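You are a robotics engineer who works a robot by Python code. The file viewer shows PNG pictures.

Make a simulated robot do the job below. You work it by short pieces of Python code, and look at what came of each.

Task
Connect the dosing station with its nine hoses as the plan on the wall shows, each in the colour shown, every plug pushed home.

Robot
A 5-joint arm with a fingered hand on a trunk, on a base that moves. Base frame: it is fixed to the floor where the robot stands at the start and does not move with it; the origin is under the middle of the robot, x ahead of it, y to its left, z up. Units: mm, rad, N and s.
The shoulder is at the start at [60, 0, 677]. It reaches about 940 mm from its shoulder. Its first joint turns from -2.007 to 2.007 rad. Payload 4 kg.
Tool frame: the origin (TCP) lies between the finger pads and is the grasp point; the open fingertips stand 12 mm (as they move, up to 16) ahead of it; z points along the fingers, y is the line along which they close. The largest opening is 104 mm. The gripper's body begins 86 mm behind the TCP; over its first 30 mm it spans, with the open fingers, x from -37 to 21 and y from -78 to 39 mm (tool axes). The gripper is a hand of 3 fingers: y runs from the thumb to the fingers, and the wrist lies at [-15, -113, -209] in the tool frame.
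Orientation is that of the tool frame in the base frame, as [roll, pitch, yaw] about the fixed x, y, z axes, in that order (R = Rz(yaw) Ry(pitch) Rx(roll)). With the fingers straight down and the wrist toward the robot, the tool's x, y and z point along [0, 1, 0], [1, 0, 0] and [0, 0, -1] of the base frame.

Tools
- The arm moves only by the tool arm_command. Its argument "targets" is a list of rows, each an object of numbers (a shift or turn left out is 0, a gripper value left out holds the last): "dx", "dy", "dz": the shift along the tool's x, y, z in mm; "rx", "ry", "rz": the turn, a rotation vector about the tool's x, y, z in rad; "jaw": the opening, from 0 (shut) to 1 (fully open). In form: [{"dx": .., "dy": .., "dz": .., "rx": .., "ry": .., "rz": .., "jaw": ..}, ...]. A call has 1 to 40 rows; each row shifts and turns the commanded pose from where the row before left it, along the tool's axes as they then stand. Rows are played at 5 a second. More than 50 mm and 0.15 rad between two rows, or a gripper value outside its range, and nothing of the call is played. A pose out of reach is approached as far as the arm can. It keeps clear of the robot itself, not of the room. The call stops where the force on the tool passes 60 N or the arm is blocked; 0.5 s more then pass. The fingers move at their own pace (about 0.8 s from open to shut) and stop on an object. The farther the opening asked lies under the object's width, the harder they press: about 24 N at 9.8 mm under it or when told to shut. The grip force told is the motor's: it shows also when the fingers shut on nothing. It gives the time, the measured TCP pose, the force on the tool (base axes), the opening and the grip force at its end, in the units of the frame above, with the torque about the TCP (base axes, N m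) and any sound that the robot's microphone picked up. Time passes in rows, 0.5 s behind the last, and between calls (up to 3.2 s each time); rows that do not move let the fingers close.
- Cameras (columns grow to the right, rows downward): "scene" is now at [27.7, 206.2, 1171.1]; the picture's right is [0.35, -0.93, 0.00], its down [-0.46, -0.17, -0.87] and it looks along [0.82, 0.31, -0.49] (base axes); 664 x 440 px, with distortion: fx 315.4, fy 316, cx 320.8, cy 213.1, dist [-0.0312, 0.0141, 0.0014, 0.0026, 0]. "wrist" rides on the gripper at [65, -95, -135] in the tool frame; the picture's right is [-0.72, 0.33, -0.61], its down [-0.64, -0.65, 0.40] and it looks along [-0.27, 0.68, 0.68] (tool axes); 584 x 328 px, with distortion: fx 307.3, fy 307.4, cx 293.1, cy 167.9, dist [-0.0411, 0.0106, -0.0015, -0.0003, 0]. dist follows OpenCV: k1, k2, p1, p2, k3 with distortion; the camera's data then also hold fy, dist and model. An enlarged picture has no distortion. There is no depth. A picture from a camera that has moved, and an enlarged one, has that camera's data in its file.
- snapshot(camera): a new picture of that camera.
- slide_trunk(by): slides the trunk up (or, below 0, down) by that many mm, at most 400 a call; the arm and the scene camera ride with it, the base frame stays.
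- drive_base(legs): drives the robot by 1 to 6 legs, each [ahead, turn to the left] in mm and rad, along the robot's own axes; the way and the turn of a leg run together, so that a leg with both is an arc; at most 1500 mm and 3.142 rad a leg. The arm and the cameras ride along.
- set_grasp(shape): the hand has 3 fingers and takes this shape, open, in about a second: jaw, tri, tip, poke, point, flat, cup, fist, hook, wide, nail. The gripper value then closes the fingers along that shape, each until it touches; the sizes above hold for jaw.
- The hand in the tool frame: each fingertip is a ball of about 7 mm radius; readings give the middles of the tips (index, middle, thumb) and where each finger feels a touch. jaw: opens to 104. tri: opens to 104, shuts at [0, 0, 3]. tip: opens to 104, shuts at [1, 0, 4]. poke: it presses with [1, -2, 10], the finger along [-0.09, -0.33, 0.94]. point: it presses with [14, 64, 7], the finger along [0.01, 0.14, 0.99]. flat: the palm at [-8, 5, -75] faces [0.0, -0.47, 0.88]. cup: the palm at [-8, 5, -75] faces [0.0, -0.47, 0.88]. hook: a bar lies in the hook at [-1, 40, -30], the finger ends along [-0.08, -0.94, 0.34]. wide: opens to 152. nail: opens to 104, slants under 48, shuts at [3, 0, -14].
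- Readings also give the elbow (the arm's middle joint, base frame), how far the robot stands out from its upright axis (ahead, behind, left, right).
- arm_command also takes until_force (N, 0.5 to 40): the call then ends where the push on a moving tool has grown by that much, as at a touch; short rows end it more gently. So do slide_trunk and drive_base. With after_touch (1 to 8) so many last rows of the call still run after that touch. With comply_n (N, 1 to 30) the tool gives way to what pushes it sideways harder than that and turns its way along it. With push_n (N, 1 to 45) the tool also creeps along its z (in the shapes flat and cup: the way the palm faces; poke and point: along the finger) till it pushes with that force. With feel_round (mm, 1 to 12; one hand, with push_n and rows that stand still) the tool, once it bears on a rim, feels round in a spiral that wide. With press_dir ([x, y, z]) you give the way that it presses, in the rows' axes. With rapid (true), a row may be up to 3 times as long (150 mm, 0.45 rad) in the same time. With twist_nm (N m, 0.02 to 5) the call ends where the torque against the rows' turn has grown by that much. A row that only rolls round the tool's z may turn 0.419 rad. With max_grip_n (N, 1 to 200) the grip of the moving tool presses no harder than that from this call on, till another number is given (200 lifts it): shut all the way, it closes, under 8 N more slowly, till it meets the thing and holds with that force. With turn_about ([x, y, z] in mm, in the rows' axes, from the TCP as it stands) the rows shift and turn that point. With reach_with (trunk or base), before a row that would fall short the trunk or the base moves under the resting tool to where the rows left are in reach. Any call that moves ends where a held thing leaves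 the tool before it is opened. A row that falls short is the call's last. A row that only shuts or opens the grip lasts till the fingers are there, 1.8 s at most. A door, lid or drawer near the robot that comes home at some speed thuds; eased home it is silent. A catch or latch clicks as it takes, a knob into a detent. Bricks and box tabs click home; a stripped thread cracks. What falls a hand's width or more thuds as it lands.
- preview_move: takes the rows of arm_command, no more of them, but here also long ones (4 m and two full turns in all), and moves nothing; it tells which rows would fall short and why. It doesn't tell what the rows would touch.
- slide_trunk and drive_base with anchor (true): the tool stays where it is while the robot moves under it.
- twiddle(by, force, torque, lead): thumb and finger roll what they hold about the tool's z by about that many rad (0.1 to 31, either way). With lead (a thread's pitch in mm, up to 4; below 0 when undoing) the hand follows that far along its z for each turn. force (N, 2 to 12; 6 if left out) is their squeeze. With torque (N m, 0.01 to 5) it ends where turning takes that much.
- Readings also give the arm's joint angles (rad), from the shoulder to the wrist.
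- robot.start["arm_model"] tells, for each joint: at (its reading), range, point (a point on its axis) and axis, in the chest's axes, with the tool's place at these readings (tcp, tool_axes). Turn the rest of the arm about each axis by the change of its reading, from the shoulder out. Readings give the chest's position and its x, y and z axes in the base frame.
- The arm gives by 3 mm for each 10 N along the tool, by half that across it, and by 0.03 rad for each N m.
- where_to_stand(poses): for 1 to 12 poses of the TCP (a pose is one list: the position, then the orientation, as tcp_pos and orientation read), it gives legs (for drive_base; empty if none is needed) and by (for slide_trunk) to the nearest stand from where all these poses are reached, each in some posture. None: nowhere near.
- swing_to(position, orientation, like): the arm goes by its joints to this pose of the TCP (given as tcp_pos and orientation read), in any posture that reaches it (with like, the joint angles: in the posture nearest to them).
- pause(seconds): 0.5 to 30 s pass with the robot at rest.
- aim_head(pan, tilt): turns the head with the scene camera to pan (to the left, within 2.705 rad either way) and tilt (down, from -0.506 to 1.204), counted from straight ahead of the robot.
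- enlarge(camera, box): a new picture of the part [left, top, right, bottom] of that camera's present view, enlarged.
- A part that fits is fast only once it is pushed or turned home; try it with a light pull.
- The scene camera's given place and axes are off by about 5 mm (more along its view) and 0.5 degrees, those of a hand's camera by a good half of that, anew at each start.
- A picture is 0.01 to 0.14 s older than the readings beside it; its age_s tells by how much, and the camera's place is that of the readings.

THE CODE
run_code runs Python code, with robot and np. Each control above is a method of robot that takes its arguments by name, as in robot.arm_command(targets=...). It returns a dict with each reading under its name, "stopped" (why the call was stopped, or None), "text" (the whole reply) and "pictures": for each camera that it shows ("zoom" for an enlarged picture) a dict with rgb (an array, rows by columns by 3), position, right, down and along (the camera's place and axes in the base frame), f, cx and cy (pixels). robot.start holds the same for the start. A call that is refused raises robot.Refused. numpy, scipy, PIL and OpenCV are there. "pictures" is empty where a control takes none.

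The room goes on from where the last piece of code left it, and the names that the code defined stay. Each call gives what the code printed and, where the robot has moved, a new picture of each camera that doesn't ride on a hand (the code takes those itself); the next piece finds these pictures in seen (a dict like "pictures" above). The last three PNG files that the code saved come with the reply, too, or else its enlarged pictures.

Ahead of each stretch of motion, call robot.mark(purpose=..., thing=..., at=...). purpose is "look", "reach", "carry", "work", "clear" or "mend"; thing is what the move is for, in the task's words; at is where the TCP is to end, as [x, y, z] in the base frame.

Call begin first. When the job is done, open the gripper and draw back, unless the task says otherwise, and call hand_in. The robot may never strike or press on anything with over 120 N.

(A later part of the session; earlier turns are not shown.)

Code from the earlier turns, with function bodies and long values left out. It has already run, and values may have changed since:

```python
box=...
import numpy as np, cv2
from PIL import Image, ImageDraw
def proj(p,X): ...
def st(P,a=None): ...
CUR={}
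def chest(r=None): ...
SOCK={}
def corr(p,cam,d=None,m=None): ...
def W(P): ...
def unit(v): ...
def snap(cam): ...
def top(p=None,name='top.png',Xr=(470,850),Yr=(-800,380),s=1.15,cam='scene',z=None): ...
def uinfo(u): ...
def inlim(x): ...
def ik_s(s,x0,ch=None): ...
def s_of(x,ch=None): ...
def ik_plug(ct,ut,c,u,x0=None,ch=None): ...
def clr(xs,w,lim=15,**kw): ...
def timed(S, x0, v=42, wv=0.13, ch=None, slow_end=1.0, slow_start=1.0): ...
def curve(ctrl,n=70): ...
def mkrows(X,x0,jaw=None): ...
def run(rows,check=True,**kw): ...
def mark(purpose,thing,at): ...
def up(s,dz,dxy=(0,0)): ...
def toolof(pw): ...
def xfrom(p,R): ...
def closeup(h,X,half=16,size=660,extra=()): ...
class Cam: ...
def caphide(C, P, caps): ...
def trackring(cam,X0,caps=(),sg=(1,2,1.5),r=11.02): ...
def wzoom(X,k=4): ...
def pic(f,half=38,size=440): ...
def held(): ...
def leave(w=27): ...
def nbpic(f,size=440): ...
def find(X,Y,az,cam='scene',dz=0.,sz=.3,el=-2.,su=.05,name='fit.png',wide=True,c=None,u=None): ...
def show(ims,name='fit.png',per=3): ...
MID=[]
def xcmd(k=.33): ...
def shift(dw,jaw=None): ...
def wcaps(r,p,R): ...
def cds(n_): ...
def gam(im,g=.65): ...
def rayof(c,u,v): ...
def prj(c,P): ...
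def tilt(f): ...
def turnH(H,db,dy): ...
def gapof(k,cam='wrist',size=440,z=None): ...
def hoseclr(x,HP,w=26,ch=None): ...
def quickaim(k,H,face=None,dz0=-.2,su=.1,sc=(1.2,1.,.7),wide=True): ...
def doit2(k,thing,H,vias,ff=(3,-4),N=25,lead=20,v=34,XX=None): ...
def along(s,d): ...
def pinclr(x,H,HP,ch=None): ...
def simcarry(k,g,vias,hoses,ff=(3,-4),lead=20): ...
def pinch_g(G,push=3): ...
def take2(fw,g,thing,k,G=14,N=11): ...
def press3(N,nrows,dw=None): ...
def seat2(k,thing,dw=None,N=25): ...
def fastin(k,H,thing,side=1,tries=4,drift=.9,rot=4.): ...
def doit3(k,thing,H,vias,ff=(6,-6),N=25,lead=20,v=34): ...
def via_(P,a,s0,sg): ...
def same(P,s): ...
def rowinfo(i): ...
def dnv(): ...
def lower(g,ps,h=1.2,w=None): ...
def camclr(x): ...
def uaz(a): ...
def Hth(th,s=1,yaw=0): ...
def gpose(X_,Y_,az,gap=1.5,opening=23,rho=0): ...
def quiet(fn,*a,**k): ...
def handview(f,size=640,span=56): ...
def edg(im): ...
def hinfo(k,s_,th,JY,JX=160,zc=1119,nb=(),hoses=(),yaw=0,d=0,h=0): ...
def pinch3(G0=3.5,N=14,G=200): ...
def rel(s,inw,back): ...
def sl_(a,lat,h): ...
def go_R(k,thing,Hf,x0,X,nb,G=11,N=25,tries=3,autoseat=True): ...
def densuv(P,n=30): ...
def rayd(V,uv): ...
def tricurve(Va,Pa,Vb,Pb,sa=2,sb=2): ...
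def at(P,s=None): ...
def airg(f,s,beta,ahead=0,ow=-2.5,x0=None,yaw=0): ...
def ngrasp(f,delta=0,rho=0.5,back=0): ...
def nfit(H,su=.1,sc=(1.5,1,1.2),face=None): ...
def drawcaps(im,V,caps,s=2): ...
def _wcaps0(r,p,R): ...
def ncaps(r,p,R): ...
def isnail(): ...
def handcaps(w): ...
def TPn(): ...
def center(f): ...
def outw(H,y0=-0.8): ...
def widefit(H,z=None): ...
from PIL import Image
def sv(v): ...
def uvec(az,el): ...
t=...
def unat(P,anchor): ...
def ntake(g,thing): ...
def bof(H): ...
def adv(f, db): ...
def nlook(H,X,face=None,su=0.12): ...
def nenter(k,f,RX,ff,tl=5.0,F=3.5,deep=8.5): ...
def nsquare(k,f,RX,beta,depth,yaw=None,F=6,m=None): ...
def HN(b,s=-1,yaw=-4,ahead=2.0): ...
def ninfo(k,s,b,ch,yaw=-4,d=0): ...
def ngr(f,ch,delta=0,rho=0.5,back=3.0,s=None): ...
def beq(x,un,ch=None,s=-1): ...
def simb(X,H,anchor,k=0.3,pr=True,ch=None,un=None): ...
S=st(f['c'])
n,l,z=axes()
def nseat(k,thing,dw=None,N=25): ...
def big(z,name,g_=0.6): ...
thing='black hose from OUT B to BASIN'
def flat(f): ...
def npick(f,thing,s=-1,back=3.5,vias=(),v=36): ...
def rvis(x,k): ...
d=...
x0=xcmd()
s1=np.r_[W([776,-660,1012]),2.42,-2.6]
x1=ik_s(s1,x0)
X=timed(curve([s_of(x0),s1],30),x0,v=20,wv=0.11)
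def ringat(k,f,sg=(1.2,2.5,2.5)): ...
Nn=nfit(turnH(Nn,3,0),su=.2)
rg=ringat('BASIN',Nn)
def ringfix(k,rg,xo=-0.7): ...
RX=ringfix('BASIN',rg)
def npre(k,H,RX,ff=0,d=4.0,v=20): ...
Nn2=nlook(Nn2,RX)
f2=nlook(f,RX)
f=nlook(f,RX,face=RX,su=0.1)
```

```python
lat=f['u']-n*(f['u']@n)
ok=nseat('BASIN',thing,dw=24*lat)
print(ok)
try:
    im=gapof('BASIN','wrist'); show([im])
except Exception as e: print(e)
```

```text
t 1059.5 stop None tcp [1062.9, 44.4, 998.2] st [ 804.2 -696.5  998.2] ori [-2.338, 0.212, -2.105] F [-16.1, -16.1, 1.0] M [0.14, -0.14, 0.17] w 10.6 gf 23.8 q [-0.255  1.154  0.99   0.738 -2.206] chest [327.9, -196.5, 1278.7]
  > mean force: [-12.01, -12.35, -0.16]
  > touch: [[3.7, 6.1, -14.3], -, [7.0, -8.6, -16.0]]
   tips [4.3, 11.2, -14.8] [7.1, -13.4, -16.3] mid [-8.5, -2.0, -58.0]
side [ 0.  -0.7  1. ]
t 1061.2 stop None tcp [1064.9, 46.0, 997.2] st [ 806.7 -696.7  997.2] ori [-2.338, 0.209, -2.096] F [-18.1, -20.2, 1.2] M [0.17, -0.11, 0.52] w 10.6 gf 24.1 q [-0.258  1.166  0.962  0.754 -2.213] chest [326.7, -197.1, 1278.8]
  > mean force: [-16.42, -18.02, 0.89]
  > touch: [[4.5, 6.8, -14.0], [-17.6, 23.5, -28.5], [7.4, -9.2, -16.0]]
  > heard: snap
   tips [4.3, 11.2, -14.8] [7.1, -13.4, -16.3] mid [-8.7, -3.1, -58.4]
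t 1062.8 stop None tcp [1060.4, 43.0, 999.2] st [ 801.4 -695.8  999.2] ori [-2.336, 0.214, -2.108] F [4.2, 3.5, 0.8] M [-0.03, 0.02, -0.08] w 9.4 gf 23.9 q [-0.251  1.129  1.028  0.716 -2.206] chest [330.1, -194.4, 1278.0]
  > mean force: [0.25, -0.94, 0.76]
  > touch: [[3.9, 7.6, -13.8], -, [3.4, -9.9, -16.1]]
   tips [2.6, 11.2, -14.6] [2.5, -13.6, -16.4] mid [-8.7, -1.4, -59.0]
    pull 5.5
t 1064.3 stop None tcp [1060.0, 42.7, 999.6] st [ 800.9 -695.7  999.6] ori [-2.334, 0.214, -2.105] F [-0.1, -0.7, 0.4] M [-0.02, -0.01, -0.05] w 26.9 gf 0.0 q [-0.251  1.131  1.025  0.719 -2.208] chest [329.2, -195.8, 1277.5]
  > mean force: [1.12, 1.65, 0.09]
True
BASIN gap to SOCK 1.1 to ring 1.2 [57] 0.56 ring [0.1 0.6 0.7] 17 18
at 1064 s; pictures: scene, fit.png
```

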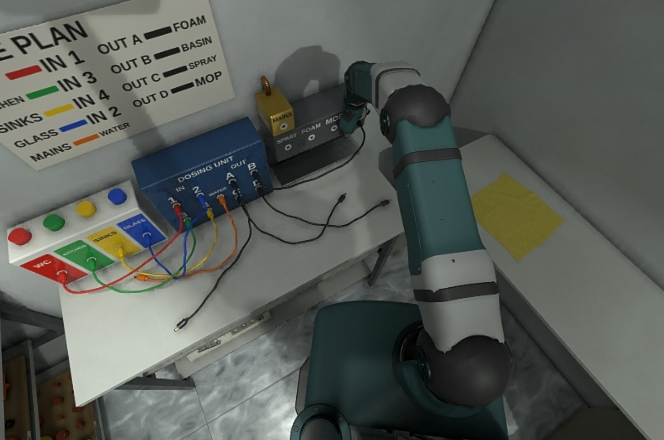

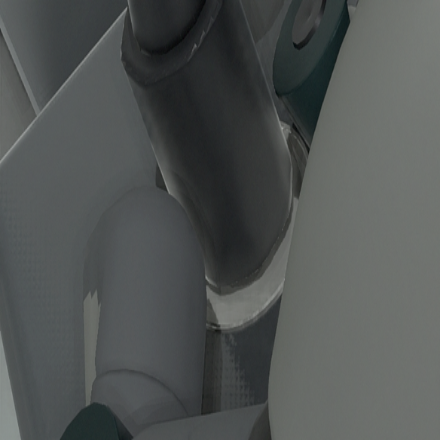

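```python
fR=dict(c=W([588,-680,829.7]),u=uvec(-90,0))
gR=ngr(fR,chest(),s=-1); print(gR['x'].round(2),gR['beta'],gR['ok'])
x0,s0,s1=leave(); print(st(s1[:3]))
sR=up(s_of(gR['x']),110)
ctrl=[s0,s1,np.r_[W([730,-690,1075]),2.75,-1.7],np.r_[W([610,-685,1050]),2.5,-1.0],sR]
X=timed(curve(ctrl,90),x0,v=42,wv=0.14); print(len(X),clr(X,27,15))
assert all(inlim(x) for x in X)
mark('clear',thing,sR[:3])
r=run(mkrows(X,x0,27),False)
ps=snap('scene'); top(Xr=(450,850),Yr=(-780,-200),s=2.1,p=ps)
pw=snap('wrist'); Image.fromarray(pw['rgb']).resize((1168,656),Image.LANCZOS).save('c.png')
im=gapof('BASIN','scene')
```

```text
[-0.07  1.21  1.91 -0.78 -0.72] 28.0 True
[ 787.328 -669.988 1026.66 ]
17 {'disp': (6.6, 'tprox', 0), 'plug BASIN': (2.6, 'ttip', 0)}
t 1068.2 stop None tcp [899.5, -96.8, 927.7] st [ 588.4 -687.2  927.7] ori [3.13, 0.488, 2.314] F [0.6, -0.2, -0.2] M [0.01, 0.0, -0.02] w 27.4 gf 0.0 q [-0.07   0.887  2.11  -0.653 -0.716] chest [329.4, -195.9, 1277.5]
BASIN gap to SOCK 0.9 to ring 1.2 [108] 0.95 ring [0.2 0.4 0.2] 63 63
at 1068 s; pictures: scene, top.png, c.png
```

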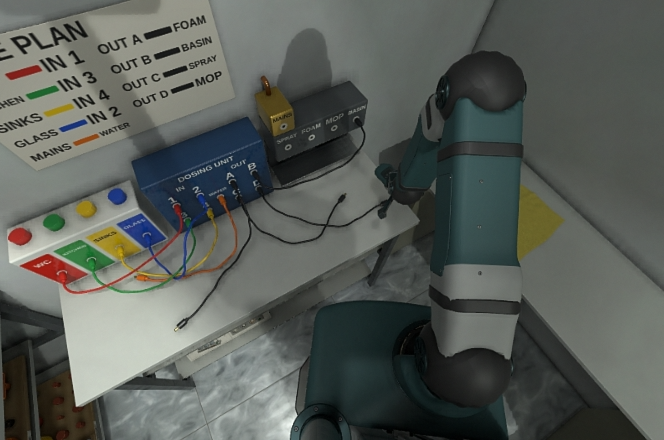

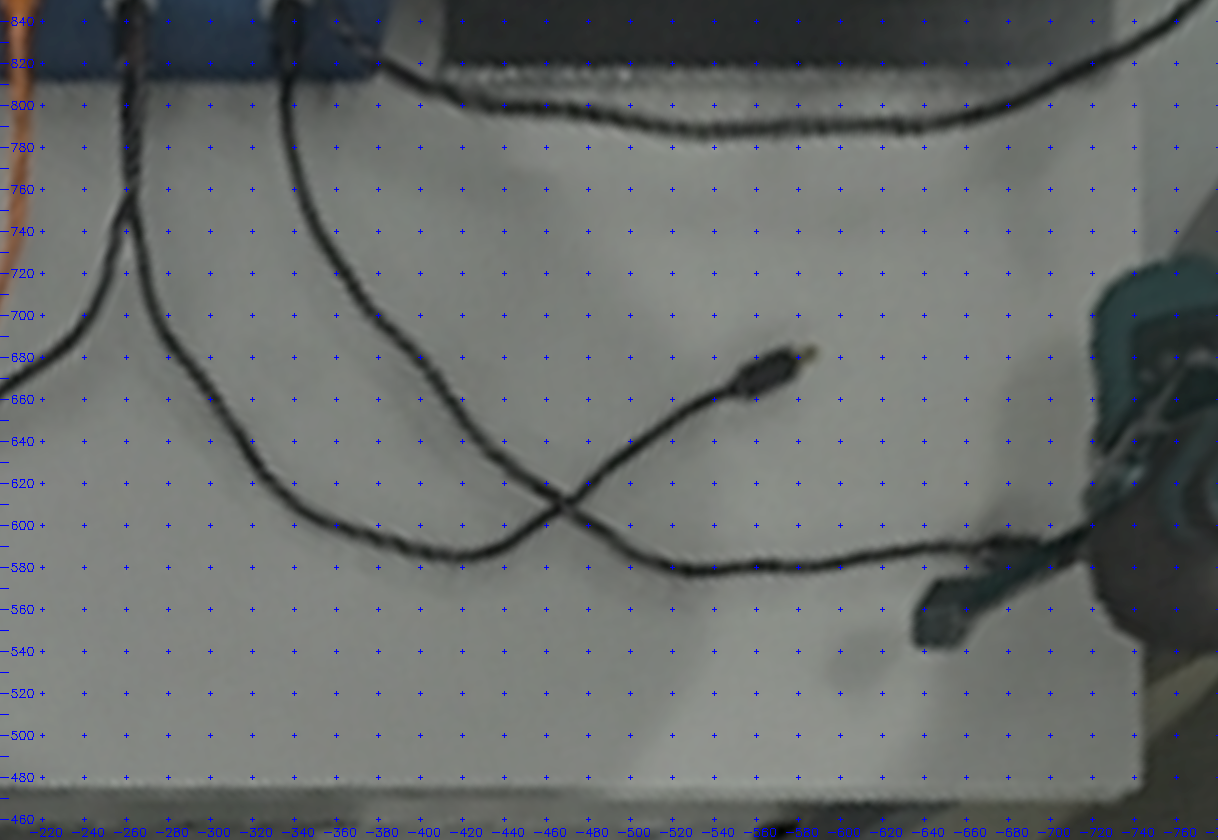

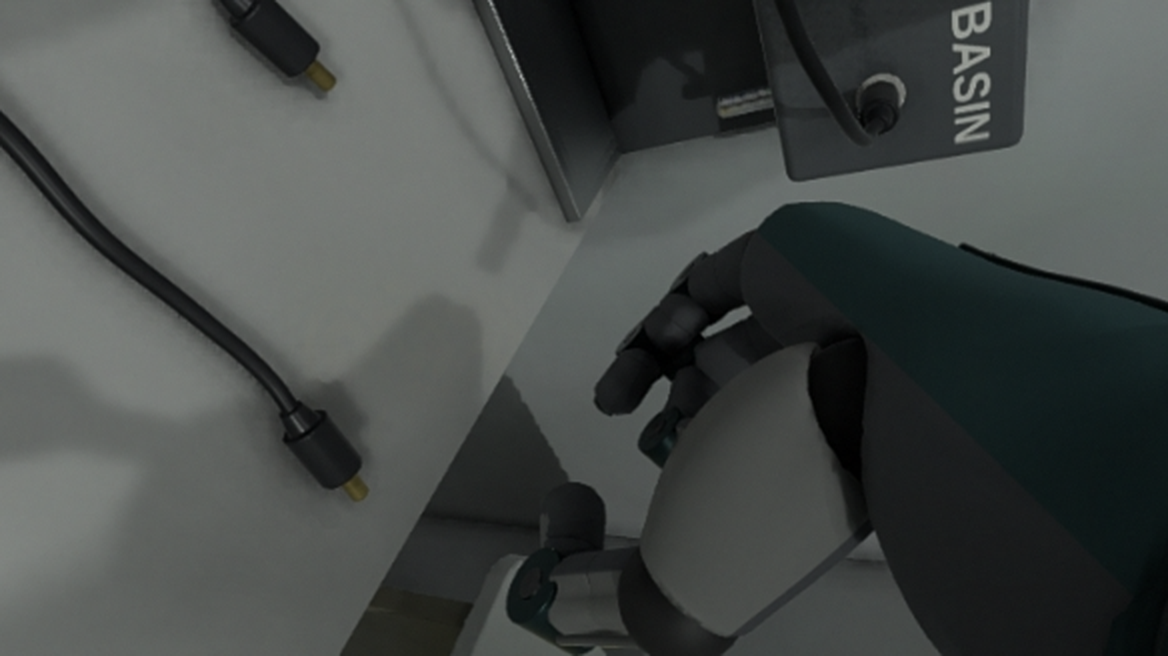

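```python
thing='black hose from OUT D to MOP'; k='MOP'
f=find(588,-681,-90,'wrist',name=None)
f2,g,Nn=npick(f,thing); show([pic(f2)]+([pic(Nn)] if Nn else []))
Cs=st(np.array(ps['position'])); print(Cs)
def unproj(X_,Y_,z_,C=None):
    C=Cs if C is None else C; a=(C[2]-z_)/(C[2]-829.7); return [C[0]+a*(X_-C[0]),C[1]+a*(Y_-C[1]),z_]
HBB=np.array([[778,-330,966],unproj(820,-382,955),unproj(800,-435,940),unproj(789,-540,932),unproj(791,-640,945),unproj(815,-710,970),unproj(848,-770,995),[778,-690,1011]])
print(HBB.round(0))
```

```text
plug [ 587.6 -684.1  829.7] az -92.1 el -0.2 [116] 0.79 shift [-0.4 -3.1  0. ]
7 {}
t 1069.9 stop None tcp [897.7, -98.7, 837.0] st [ 585.8 -687.4  837. ] ori [3.135, 0.461, 2.291] F [0.4, 0.2, -0.2] M [0.01, 0.01, -0.04] w 27.4 gf 0.0 q [-0.063  1.148  1.95  -0.737 -0.686] chest [329.3, -195.9, 1277.5]
plug [ 585.1 -681.7  829.7] az -93.2 el 1.5 [86] 0.8 shift [-2.5  2.4 -0. ]
CHECK
[ 217.71  -225.949 1727.4  ]
[[ 778. -330.  966.]
 [ 736. -360.  955.]
 [ 728. -409.  940.]
 [ 724. -504.  932.]
 [ 717. -587.  945.]
 [ 722. -634.  970.]
 [ 732. -670.  995.]
 [ 778. -690. 1011.]]
at 1070 s; pictures: scene, fit.png
```

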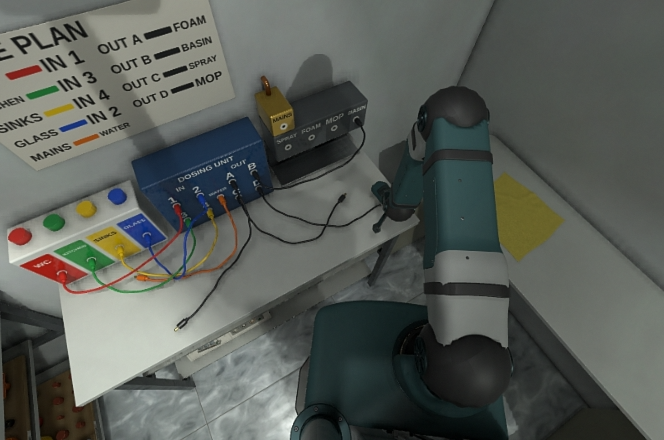

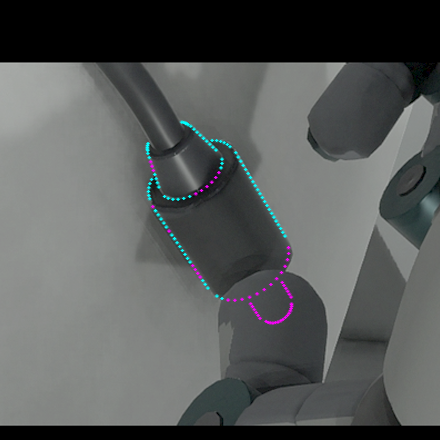

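```python
g=ngr(flat(f2),chest(),back=3.5,s=-1); print(g['beta'])
Nn=ntake(g,thing); show([pic(Nn)])
x0=xcmd(); sg=s_of(x0)
sv_=np.r_[W([776,-581,1014]),2.45,-2.45]
mid=[(586,-675,865,2.3,-0.95),(610,-640,970,2.2,-1.5),(690,-590,1062,2.3,-2.15)]
ctrl=[sg]+[np.r_[W(m[:3]),m[3],m[4]] for m in mid]+[sv_]
X=timed(curve(ctrl,90),x0,v=28,wv=0.115); assert all(inlim(x) for x in X)
b=25;print(len(X),clr(X[2:],10,15),rvis(X[-1],'MOP'),min(hoseclr(x,HBB,10)[0] for x in X))
print(cds('hoseclr')[:400])
```

```text
24.9
t 1072.1 stop stopped in row 7: the force on the tool changed by as much as was asked; the commanded pose now lies on the row's line, as far along as the tool got tcp [896.5, -97.2, 816.1] st [ 585.9 -685.4  816.1] ori [3.134, 0.433, 2.264] F [0.1, 0.2, 0.5] M [0.03, 0.02, -0.05] w 27.5 gf 0.0 q [-0.065  1.206  1.904 -0.737 -0.649] chest [329.2, -195.9, 1277.5]
  > touch: [[5.8, 15.2, -6.4], -, -]
t 1073.6 stop None tcp [897.1, -96.6, 817.4] st [ 586.8 -685.4  817.4] ori [3.131, 0.433, 2.264] F [1.3, -0.5, 2.9] M [0.04, 0.03, -0.02] w 14.6 gf 5.9 q [-0.066  1.206  1.906 -0.738 -0.646] chest [329.2, -195.9, 1277.5]
  > mean force: [0.34, 0.22, 3.01]
  > touch: [[5.1, 7.9, -9.4], -, [4.4, -10.5, -12.3]]
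in hand [ -2.6   -0.5  -12.57] beta 21.6 yaw -0.1 az -93.7 el 3.4 inl [80] 0.93
out -0.94 ahead 5.21 beta 21.6 yaw -0.1 0.9302325581395349 [ 585.6 -682.9  829.5] az -93.7 el 3.4
22 {} (64, array([242., 266.])) (44.4, 'prox')
hoseclr: FK x, ch C2 unpack_seque =>p, R; dens_ HP C1 =>P; build_list0 =>o; handcaps w C1 get_iter for_iter unpack_seque =>n_, a_; =>b_, r_; st p, R a_ @ + C1 =>A_; st p, R b_ @ + C1 =>B_; B_ A_ - =>d_; np .clip P, A_ - d_ @ max d_, d_ @ 1e-09 C2 / 0 1 C3 =>t; o .append round float np .linalg .norm P, A_ - t None None build_slice2 None build_tuple2 [] d_ * - 1 ('axis',) C2 .min C0 r_ - 3 - C1 1 C2
at 1074 s; pictures: scene, fit.png
```

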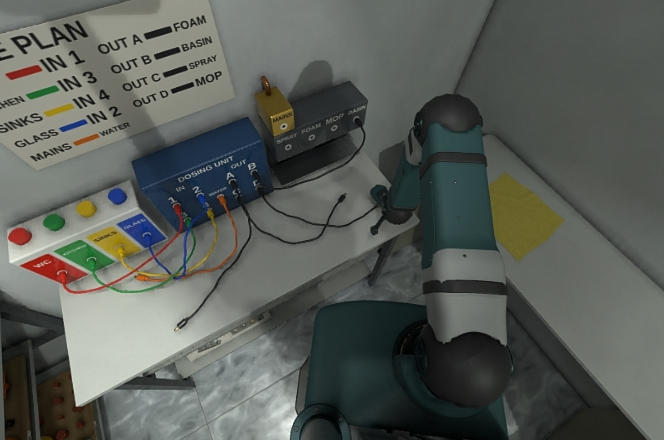

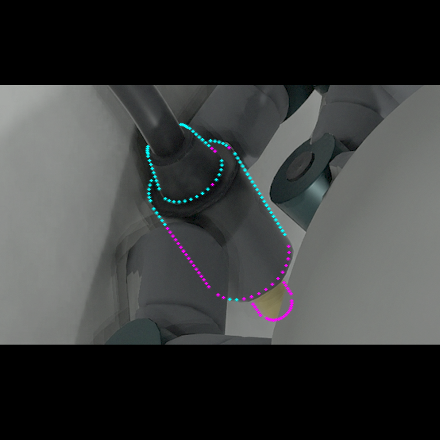

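```python
mark('carry',thing,ctrl[-1][:3])
r=run(mkrows(X,x0),False,max_grip_n=24)
MID[:]=[]
Nn=widefit(HN(24,-1,-2,4.5)); print(outw(Nn),uinfo(Nn['u']))
rg=ringat('MOP',Nn)
Nn=nfit(Nn,su=.2); print(outw(Nn),uinfo(Nn['u']),Nn['frac'])
show([pic(Nn),rg['im']])
```

```text
t 1078.5 stop None tcp [963.7, 106.0, 1013.6] st [ 774.2 -583.6 1013.6] ori [-1.932, 0.418, -1.614] F [-0.4, -0.1, 0.0] M [0.01, -0.02, 0.0] w 13.2 gf 10.9 q [-0.398  0.841  1.796 -0.185 -2.447] chest [329.5, -195.8, 1277.5]
  > touch: [[3.7, 7.4, -14.9], -, [2.8, -8.2, -14.8]]
   wide [ -1.7  -0.9 -14.1] out -2.07 ahead 4.10 beta 27.6 yaw -6.4 0.89
out -2.07 ahead 4.10 beta 27.6 yaw -6.4 az 14.7 el 17.8
MOP ring [-1.    0.85 -0.63] 77 81 view [ 0.88 -0.06 -0.47]
in hand [ -1.64  -0.96 -14.01] beta 32.4 yaw -5.9 az 10.6 el 15.0 inl [89] 0.94
out -2.28 ahead 3.92 beta 32.4 yaw -5.9 az 10.6 el 15.0 0.9368421052631579
at 1082 s; pictures: scene, fit.png
```

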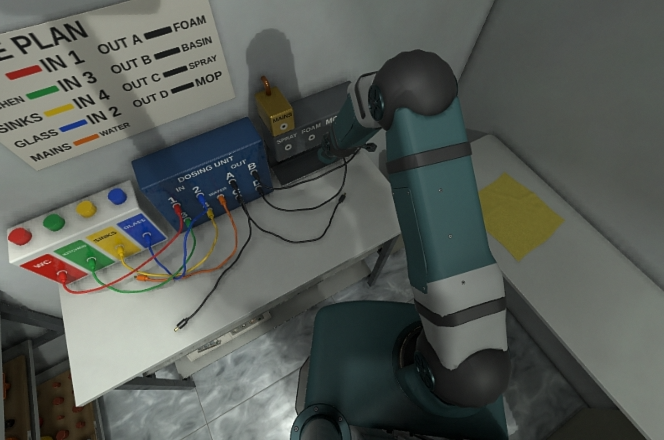

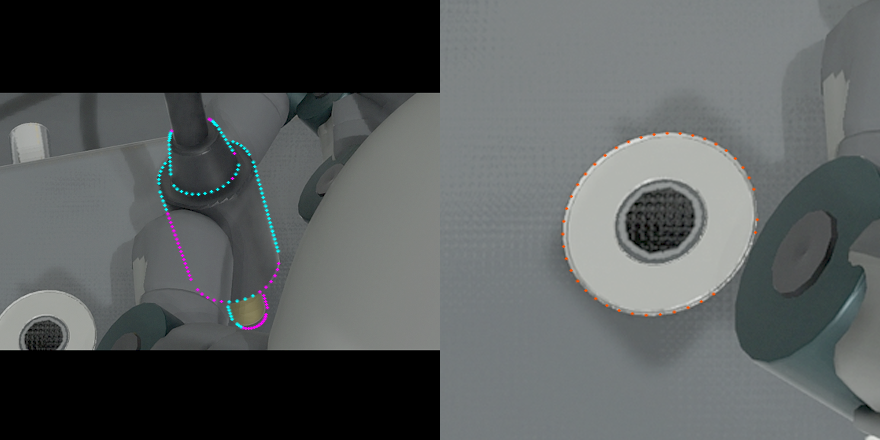

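```python
def ngo(k,H,RX,ff0=0,bmin=16,tl=4.5):
    f0=nlook(H,RX)
    if not held(): return f0,False
    f=npre(k,f0,RX,ff0)
    f2=nlook(f,RX); d=bof(f2)-bof(f)
    if not held() or f2['frac']<0.72 or bof(f2)<bmin: return f2,False
    ff=float(np.clip(1.4*d,-4,4)) if abs(d)>0.45 else 0.0
    print('   ff',round(ff,1))
    nenter(k,f2,RX,ff,tl=tl)
    if not held(): return f2,False
    f=nlook(adv(f2,ff),RX,face=RX,su=0.1)
    return f,f['err'][0]>2.6 and f['frac']>0.65
RX=ringfix('MOP',rg); print(st(RX-SOCK['MOP']))
f,ok=ngo('MOP',adv(Nn,3),RX,-1.0); print(ok)
show([pic(q) for q in MID[-3:]]+[closeup(f,RX)])
```

```text
[-0.7    0.829 -0.789]
   t 1078.5 out -2.31 ahead 3.61 beta 39.1 yaw -5.0 az 5.2 el 10.9 fit 0.95 err [-20.9  37.   13.9]
6 {}
t 1087.3 stop None tcp [997.6, 91.4, 1000.6] st [ 788.8 -617.5 1000.6] ori [-2.145, 0.315, -1.783] F [-0.4, -0.3, -0.4] M [0.0, -0.04, 0.0] w 13.3 gf 11.2 q [-0.354  0.925  1.522  0.229 -2.386] chest [329.3, -195.7, 1277.5]
  > touch: [[2.7, 7.8, -14.7], -, [3.0, -7.9, -15.0]]
   t 1087.3 out -2.19 ahead 4.02 beta 42.5 yaw -5.5 az -3.7 el -2.3 fit 0.96 err [-3.2 -0.9  0.1]
   t 1087.3 out -2.19 ahead 4.05 beta 42.9 yaw -5.6 az -4.1 el -2.5 fit 0.95 err [-2.6 -0.9 -0.4]
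   ff 0.7
t 1090.2 stop stopped in row 7: the force on the tool changed by as much as was asked; the commanded pose now lies on the row's line, as far along as the tool got tcp [997.9, 96.2, 1002.0] st [ 792.4 -614.2 1002. ] ori [-2.132, 0.313, -1.762] F [-1.7, -2.7, -0.4] M [0.05, -0.05, -0.01] w 11.5 gf 17.5 q [-0.358  0.927  1.518  0.222 -2.403] chest [328.9, -196.3, 1277.5]
  > touch: [[1.5, 8.3, -12.9], -, [1.0, -9.0, -13.3]]
   t 1090.2 out -2.08 ahead 4.79 beta 44.0 yaw -6.0 az -4.2 el -2.5 fit 0.98 err [ 0.1 -0.5 -0.8]
False
at 1090 s; pictures: scene, fit.png
```

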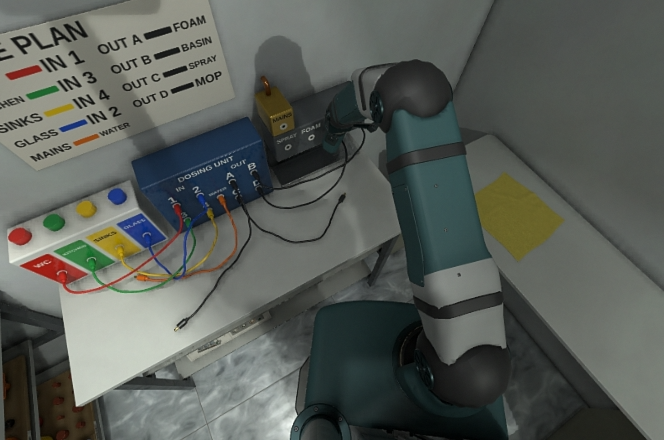

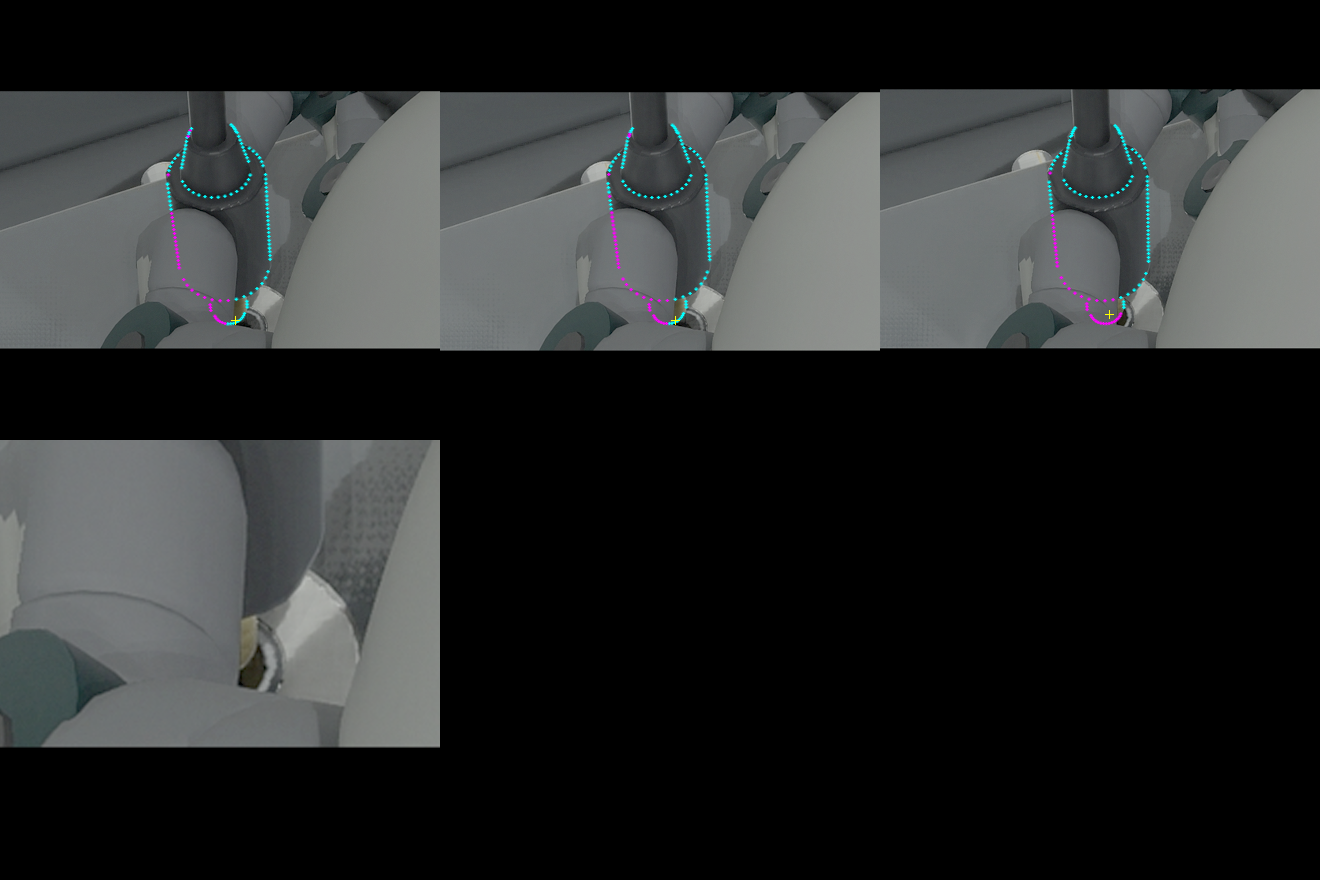

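```python
f=nlook(f,RX,face=RX,su=0.1)
caps=wcaps(CUR,*f['pose'])+[(f['c']+11.8*f['u'],f['c']+22*f['u'],4.3),(f['c']-5*f['u'],f['c']+6*f['u'],10.5)]
rg2=trackring(f['cam'],RX,caps,sg=(0.4,1.5,1.5)); print(st(rg2['X']-RX).round(2),rg2['n'],rg2['of'])
RX2=RX+0.5*l+0.8*z
r=nenter('MOP',f,RX2,0.5,tl=3.0)
f=nlook(adv(f,.5),RX2,face=RX2,su=0.1)
show([pic(f),closeup(f,RX2)])
```

```text
t 1090.2 out -2.08 ahead 4.81 beta 44.1 yaw -5.9 az -4.2 el -2.6 fit 0.97 err [ 0.1 -0.6 -0.9]
[0. 0. 0.] 0 0
t 1091.7 stop stopped in row 5: the force on the tool changed by as much as was asked; the commanded pose now lies on the row's line, as far along as the tool got tcp [999.7, 97.5, 1004.0] st [ 794.6 -614.5 1004. ] ori [-2.095, 0.315, -1.714] F [-2.2, -1.3, -0.6] M [0.06, -0.05, -0.01] w 11.3 gf 14.4 q [-0.358  0.92   1.548  0.169 -2.447] chest [329.0, -196.1, 1277.5]
  > touch: [[3.8, 7.6, -13.8], -, [1.7, -9.1, -13.9]]
   t 1091.7 out -1.58 ahead 3.57 beta 43.7 yaw -0.6 az 1.1 el -5.3 fit 0.96 err [-0.3  1.5 -1.9]
at 1092 s; pictures: scene, fit.png
```

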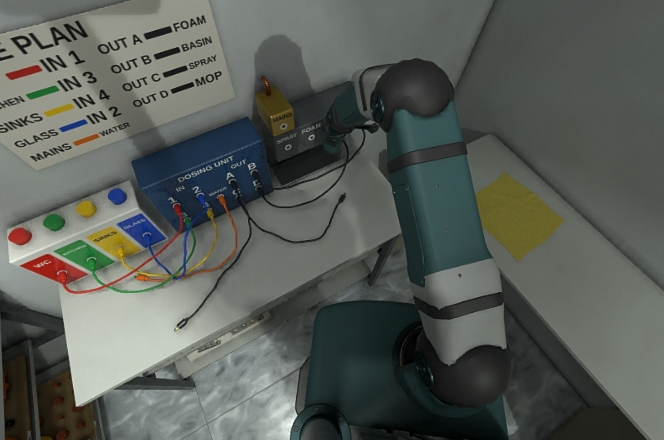

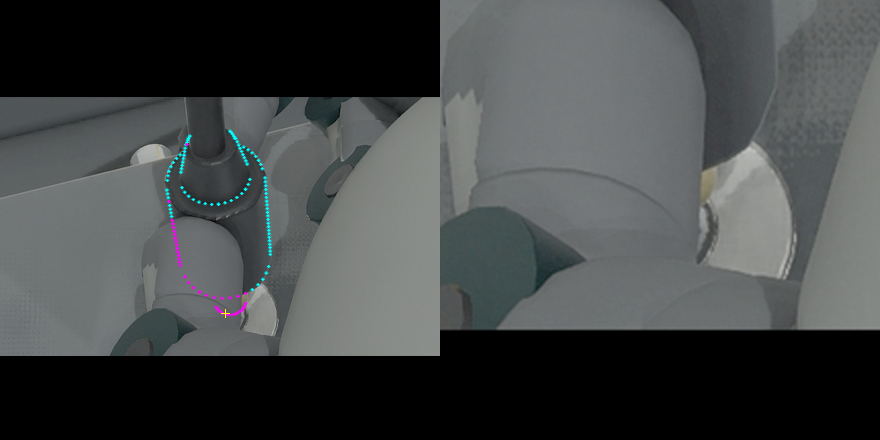

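```python
run(shift(-4.0*n),False)
f=nlook(f,RX2,su=0.15)
print(cds('trackring'))
big(f['raw'],'a.png',0.6); show([pic(f)])
```

```text
t 1092.7 stop None tcp [996.4, 93.6, 1002.8] st [ 789.5 -615.1 1002.8] ori [-2.092, 0.314, -1.715] F [-0.1, -0.5, 0.3] M [0.02, -0.04, -0.02] w 11.3 gf 11.1 q [-0.354  0.911  1.566  0.159 -2.449] chest [329.2, -195.8, 1277.5]
  > touch: [[3.8, 7.8, -13.4], -, [2.8, -8.9, -14.2]]
   t 1092.7 out -2.23 ahead 4.66 beta 42.9 yaw -4.6 az -0.5 el -1.7 fit 0.88 err [-2.8  0.3 -1.2]
trackring: make_cell make_cell make_cell make_cell make_cell make_cell make_cell make_cell axes C0 unpack_seque =>n, l; =>z; np .cos _th C1 None None build_slice2 None build_tuple2 [] l * np .sin _th C1 None None build_slice2 None build_tuple2 [] z * + =>D; np .cross n D C2 =>T; np .array n, l z build_list3 C1 np .array sg C1 None None build_slice2 None build_tuple2 [] / =>Sp; len caps C1 pop_jump_if_ caphide cam .C X0 r D * + caps C3 unary_invert jump_forward np .ones 90 bool C2 =>v; cam .f X0 cam .C - cam .R None None build_slice2 2 build_tuple2 [] @ / =>ppm; D Sp T X0 cam ppm r v build_tuple8 <code object step at 0x55ef34decf50, file "<string>", line 71> make_functio set_function =>step; build_list0 =>cand; unit np .cross cam .C X0 - n C2 C1 =>e1; unit np .cross e1 cam .C X0 - C2 C1 =>e2; ((0, 0), (2.5, 0), (-2.5, 0), (0, 1.5), (0, -1.5), (2.5, 1.5), (-2.5, 1.5), (2.5, -1.5), (-2.5, -1.5)) get_iter for_iter unpack_seque =>a, b; X0 a, e1 * + b, e2 * + =>X; (1.8, 1, 0.6, 0.5) get_iter for_iter =>rng; step X, rng C2 unpack_seque =>X; =>sc; =>good; jump_backwar end_for cand .append sc X good build_tuple3 C1 good .sum C0 0.85 v .sum C0 * bool(>) pop_jump_if_ jump_backwar jump_forward end_for max cand <code object <lambda> at 0x7f5c9145b130, file "<string>", line 81> make_functio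 ('key',) C2 unpack_seque =>sc; =>X; =>good; len caps C1 pop_jump_if_ caphide cam .C X r D * + caps C3 unary_invert jump_forward v =>v; (0.5, 0.4) get_iter for_iter =>rng; step X, rng C2 unpack_seque =>X; =>sc; =>good; jump_backwar end_for dict X int good .sum C0 C1 int v .sum C0 C1 X r D * + good [] ('X', 'n', 'of', 'pts') C4 return_value
at 1094 s; pictures: scene, a.png, fit.png
```

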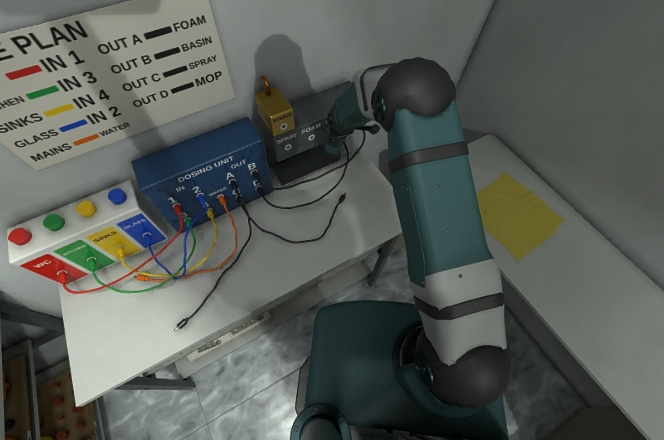

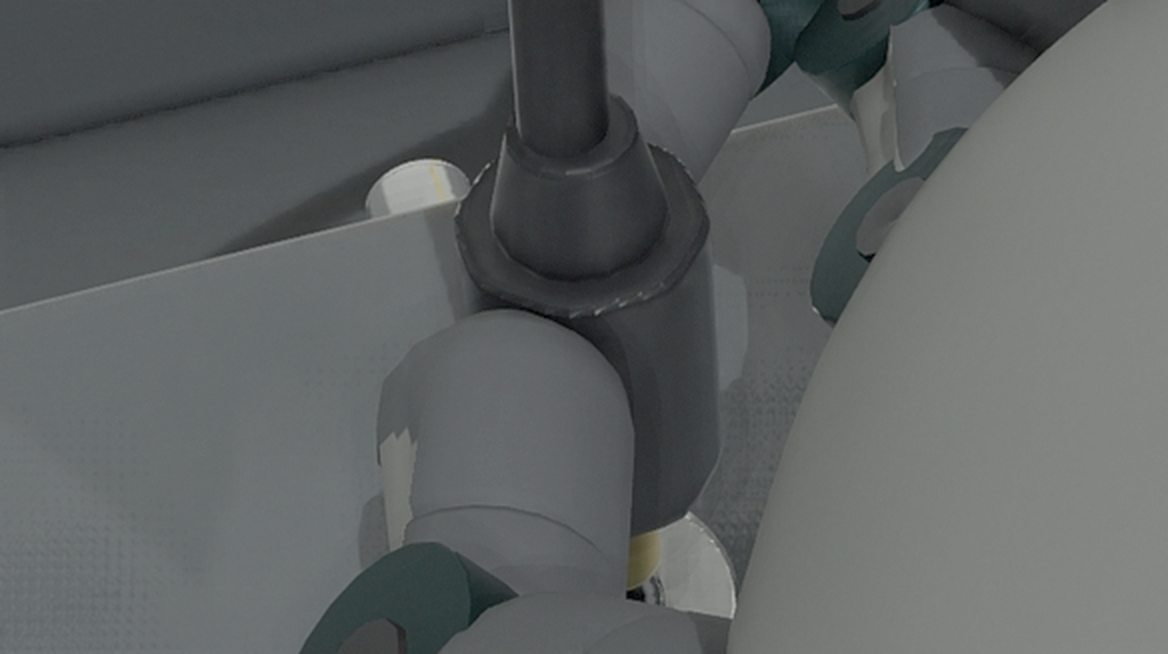

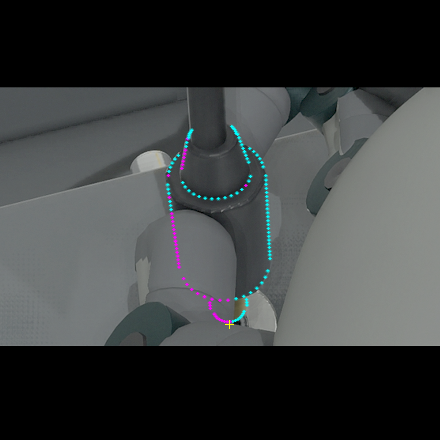

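```python
cam=f['cam']; rgb=f['raw']['rgb']
def onface(cam,u_,v_,X0):
    d=rayof(cam,u_,v_); return cam.C+d*((X0-cam.C)@n)/(d@n)
for uv in [(690,513),(712,535),(728,570),(736,608),(657,578),(664,600)]:
    P=onface(cam,(uv[0]-0.5)/2,(uv[1]-0.5)/2,RX); e=st(P-RX)[1:]; print(uv,e.round(2),'r',np.linalg.norm(e).round(2),'ang',np.degrees(np.arctan2(e[1],e[0])).round(0))
from PIL import ImageDraw
S=8; box=(290,235,390,327)
im=Image.fromarray(np.array(gam(rgb,0.6))).crop(box).resize(((box[2]-box[0])*S,(box[3]-box[1])*S),Image.BICUBIC); d=ImageDraw.Draw(im)
t=np.linspace(0,2*np.pi,90)
for X0,col in ((RX,'red'),(RX2,'cyan')):
    for r_ in (11.02,5.2):
        for P in X0+r_*(np.cos(t)[:,None]*l+np.sin(t)[:,None]*z):
            u_,v_=prj(cam,P) if False else proj(cam.p,P); x_,y_=(u_+0.5-box[0])*S,(v_+0.5-box[1])*S; d.ellipse([x_-1.5,y_-1.5,x_+1.5,y_+1.5],fill=col)
im.save('a.png')
```

```text
Traceback (most recent call last):
  File "code448", line 5, in <module>
    P=onface(cam,(uv[0]-0.5)/2,(uv[1]-0.5)/2,RX); e=st(P-RX)[1:]; print(uv,e.round(2),'r',np.linalg.norm(e).round(2),'ang',np.degrees(np.arctan2(e[1],e[0])).round(0))
  File "code448", line 3, in onface
    d=rayof(cam,u_,v_); return cam.C+d*((X0-cam.C)@n)/(d@n)
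  File "code211", line 3, in rayof
    d=np.array(c['along'])+np.array(c['right'])*(u-c['cx'])/c['f']+np.array(c['down'])*(v-c['cy'])/c['f']; return np.array(c['position'],float),unit(d)
               ~^^^^^^^^^
TypeError: 'Cam' object is not subscriptable
at 1094 s; pictures: none, as the robot has not moved
```

```python
def onface(cam,u_,v_,X0):
    C,d=rayof(cam.p,u_,v_); return C+d*((X0-C)@n)/(d@n)
for uv in [(690,513),(712,535),(728,570),(736,608),(657,578),(664,600)]:
    P=onface(cam,(uv[0]-0.5)/2,(uv[1]-0.5)/2,RX); e=st(P-RX)[1:]; print(uv,e.round(2),'r',np.linalg.norm(e).round(2),'ang',np.degrees(np.arctan2(e[1],e[0])).round(0))
from PIL import ImageDraw
def ringov(f,Xs,name='a.png',S=8):
    cam=f['cam']; rgb=f['raw']['rgb']; u0,v0=proj(cam.p,Xs[0]); box=(int(u0)-55,int(v0)-70,int(u0)+75,min(int(v0)+50,rgb.shape[0]))
    im=Image.fromarray(np.array(gam(rgb,0.6))).crop(box).resize(((box[2]-box[0])*S,(box[3]-box[1])*S),Image.BICUBIC); d=ImageDraw.Draw(im)
    t=np.linspace(0,2*np.pi,90)
    for X0,col in zip(Xs,('red','cyan','yellow')):
        for r_ in (11.02,5.2):
            for P in X0+r_*(np.cos(t)[:,None]*l+np.sin(t)[:,None]*z):
                u_,v_=proj(cam.p,P); x_,y_=(u_+0.5-box[0])*S,(v_+0.5-box[1])*S; d.ellipse([x_-1.5,y_-1.5,x_+1.5,y_+1.5],fill=col)
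    im.save(name)
ringov(f,[RX,RX2])
```

```text
(690, 513) [ 7.96 -5.35] r 9.59 ang -34.0
(712, 535) [ 8.93 -2.82] r 9.37 ang -18.0
(728, 570) [9.09 0.63] r 9.11 ang 4.0
(736, 608) [8.6  4.05] r 9.51 ang 25.0
(657, 578) [ 3.8  -0.36] r 3.82 ang -5.0
(664, 600) [3.73 1.69] r 4.1 ang 24.0
at 1094 s; pictures: a.png
```

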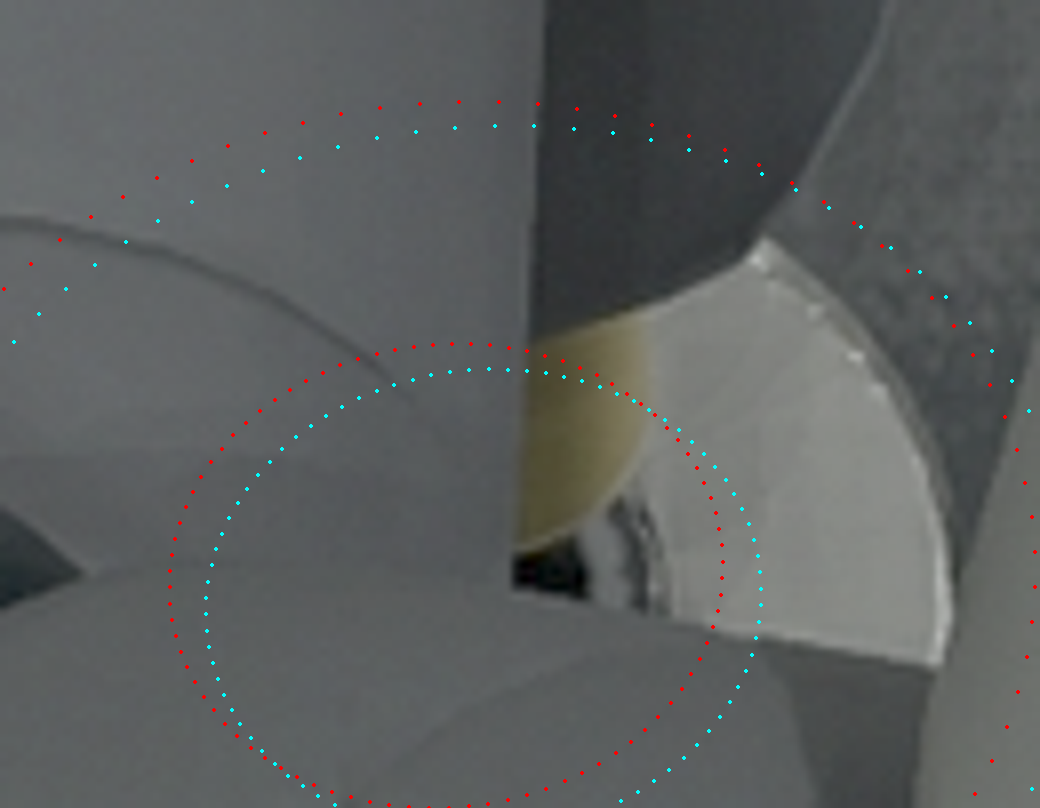

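```python
from scipy.ndimage import map_coordinates as mc_
def arcfit(f,X0,sig=1.5,pr=True):
    cam=f['cam']; G=f['raw']['rgb'].astype(float).mean(2); X=X0.copy(); good=[]
    c,u=f['c'],f['u']; pc=[(c-12*u,c+4*u,8.6),(c+11*u,c+22*u,3.9)]
    for rng in (3.2,1.3,0.7):
        E=[];D=[]; good=[]
        for a in np.radians(np.arange(-90,91,4)):
            d=np.cos(a)*l+np.sin(a)*z; rr=np.arange(11.02-rng-1.2,11.02+rng+1.21,0.1); P=X+rr[:,None]*d
            uv=proj(cam.p,P)
            if uv[:,1].max()>G.shape[0]-2 or uv[:,0].max()>G.shape[1]-2 or uv.min()<1: continue
            I=mc_(G,[uv[:,1],uv[:,0]],order=1); k_=np.arange(12,len(rr)-12)
            s=np.array([I[i-11:i-2].mean()-I[i+3:i+12].mean() for i in k_]); i=k_[s.argmax()]
            lo,hi=I[i+3:i+12].mean(),I[i-11:i-2].mean()
            if hi<1.45*lo or s.argmax() in (0,len(k_)-1): continue
            j=np.arange(i-6,i+7); w=np.clip((I[j]-lo)/(hi-lo),0,1); re=rr[i-6]-0.05+0.1*w.sum()
            Pe=X+re*d
            if caphide(cam.C,Pe[None],pc)[0]: continue
            E.append(re-11.02); D.append([np.cos(a),np.sin(a)]); good.append(Pe)
        if len(E)<5: 
            if pr: print('   arc: none',len(E))
            return X0,0,[]
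        E=np.array(E);D=np.array(D); w=np.ones(len(E)); e0=st(X-X0)[1:]
        for it in range(6):
            dx=np.linalg.lstsq(np.r_[D*w[:,None]/0.45,np.eye(2)/sig],np.r_[E*w/0.45,-e0/sig],rcond=None)[0]
            w=1/np.sqrt(1+((E-D@dx)/0.25)**2)
        X=X+dx[0]*l+dx[1]*z
    a=np.degrees(np.arctan2(D[:,1],D[:,0]))[w>0.7]
    if pr: print('   arc',st(X-X0).round(2)[1:],len(a),'of',len(E),(a.min().round(),a.max().round()) if len(a) else '')
    return X,len(a),good
f=nlook(f,RX,su=0.15)
RX3,na,gd=arcfit(f,RX); print(st(f['c']+25.2*f['u']-RX3).round(2))
ringov(f,[RX3])
for q in MID[-7:-1]:
    X_,na,_=arcfit(q,RX); print(q['t'],'tip-ring',st(q['c']+25.2*q['u']-X_).round(1))
```

```text
t 1092.7 out -2.19 ahead 4.86 beta 48.3 yaw -5.6 az -5.5 el -3.9 fit 0.96 err [-2.9 -1.9 -1.4]
   arc [-1.77  0.08] 15 of 15 (np.float64(-34.0), np.float64(22.0))
[-2.87 -0.12 -1.49]
   arc [-0.76  1.03] 7 of 7 (np.float64(-38.0), np.float64(-14.0))
1087.3 tip-ring [-3.2 -0.1 -0.9]
   arc [-0.72  1.11] 7 of 7 (np.float64(-38.0), np.float64(-14.0))
1087.3 tip-ring [-2.6 -0.2 -1.5]
   arc [-1.02 -0.03] 10 of 10 (np.float64(-26.0), np.float64(10.0))
1090.2 tip-ring [ 0.1  0.5 -0.8]
   arc [-1.03  0.13] 10 of 10 (np.float64(-26.0), np.float64(10.0))
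1090.2 tip-ring [ 0.1  0.5 -1.1]
   arc [-1.04  1.17] 16 of 18 (np.float64(-22.0), np.float64(38.0))
1091.7 tip-ring [-0.3  3.  -2.3]
   arc [-1.7   0.11] 13 of 13 (np.float64(-26.0), np.float64(22.0))
1092.7 tip-ring [-2.8  2.5 -0.5]
at 1097 s; pictures: a.png
```

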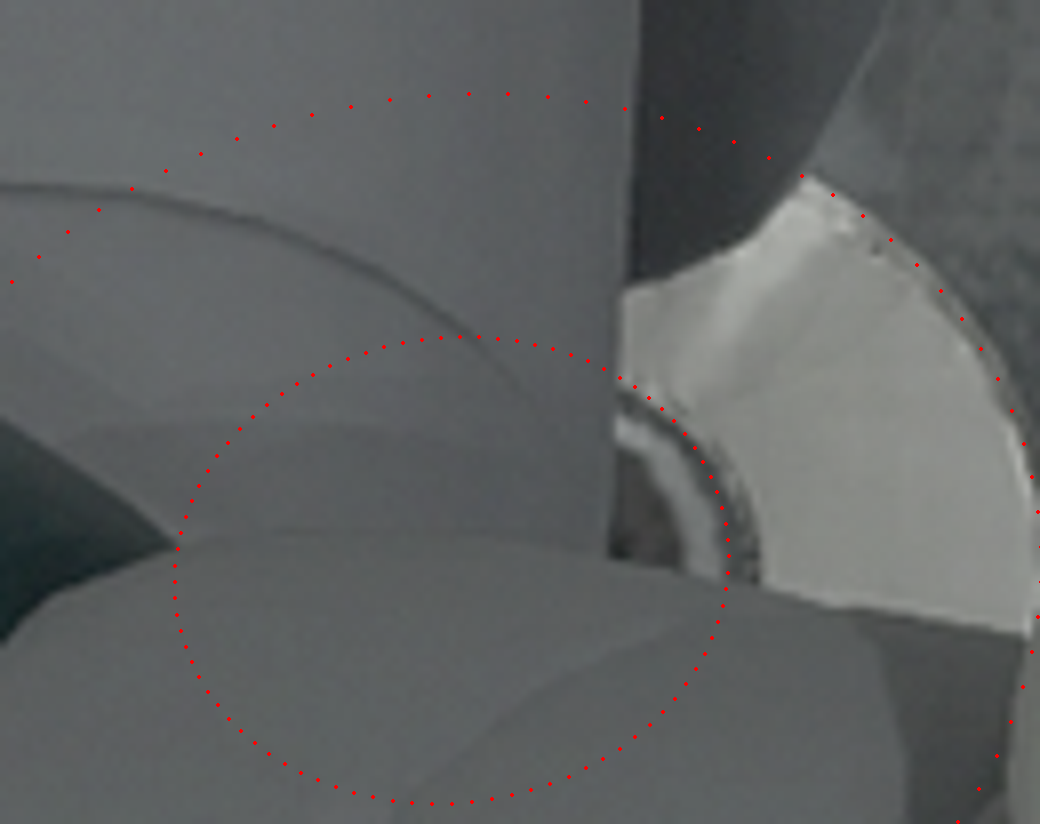

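```python
def ntry(k,H,RX,ff,tl=4.5,bias=(0,0.55)):
    f=nlook(H,RX,su=0.15); X,na,_=arcfit(f,RX)
    if not held() or f['frac']<0.75: return f,X,False
    nenter(k,f,X+bias[0]*l+bias[1]*z,ff,tl=tl)
    if not held(): return f,X,False
    f=nlook(adv(f,ff),X,face=X,su=0.1); X2,na,_=arcfit(f,X); f['err']=st(f['c']+25.2*f['u']-X2); print('   tip-ring',f['err'].round(1))
    return f,X2,f['err'][0]>2.6 and f['frac']>0.65
f,RX4,ok=ntry('MOP',adv(f,3),RX3,1.5); print(ok)
show([pic(q) for q in MID[-2:]]+[closeup(f,RX4)])
```

```text
t 1092.7 out -1.73 ahead 5.53 beta 52.0 yaw -4.7 az -8.2 el -6.6 fit 0.96 err [-2.6 -2.  -3.2]
   arc [-0.06 -0.12] 16 of 18 (np.float64(-42.0), np.float64(18.0))
t 1103.8 stop stopped in row 9: the force on the tool changed by as much as was asked; the commanded pose now lies on the row's line, as far along as the tool got tcp [1002.5, 98.6, 1004.8] st [ 797.4 -615.6 1004.8] ori [-1.971, 0.307, -1.568] F [-0.8, -0.4, 0.4] M [0.03, 0.03, 0.0] w 10.6 gf 19.5 q [-0.354  0.913  1.618  0.009 -2.578] chest [329.2, -195.9, 1277.5]
  > touch: [[1.8, 7.3, -13.2], -, [1.2, -9.6, -11.4]]
   t 1103.8 out -2.70 ahead 5.25 beta 53.8 yaw -5.6 az -4.1 el -1.8 fit 0.89 err [ 4.8 -0.6  2.2]
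   arc [-0.68  1.62] 17 of 17 (np.float64(-10.0), np.float64(54.0))
   tip-ring [4.8 0.1 0.6]
True
at 1104 s; pictures: scene, fit.png
```

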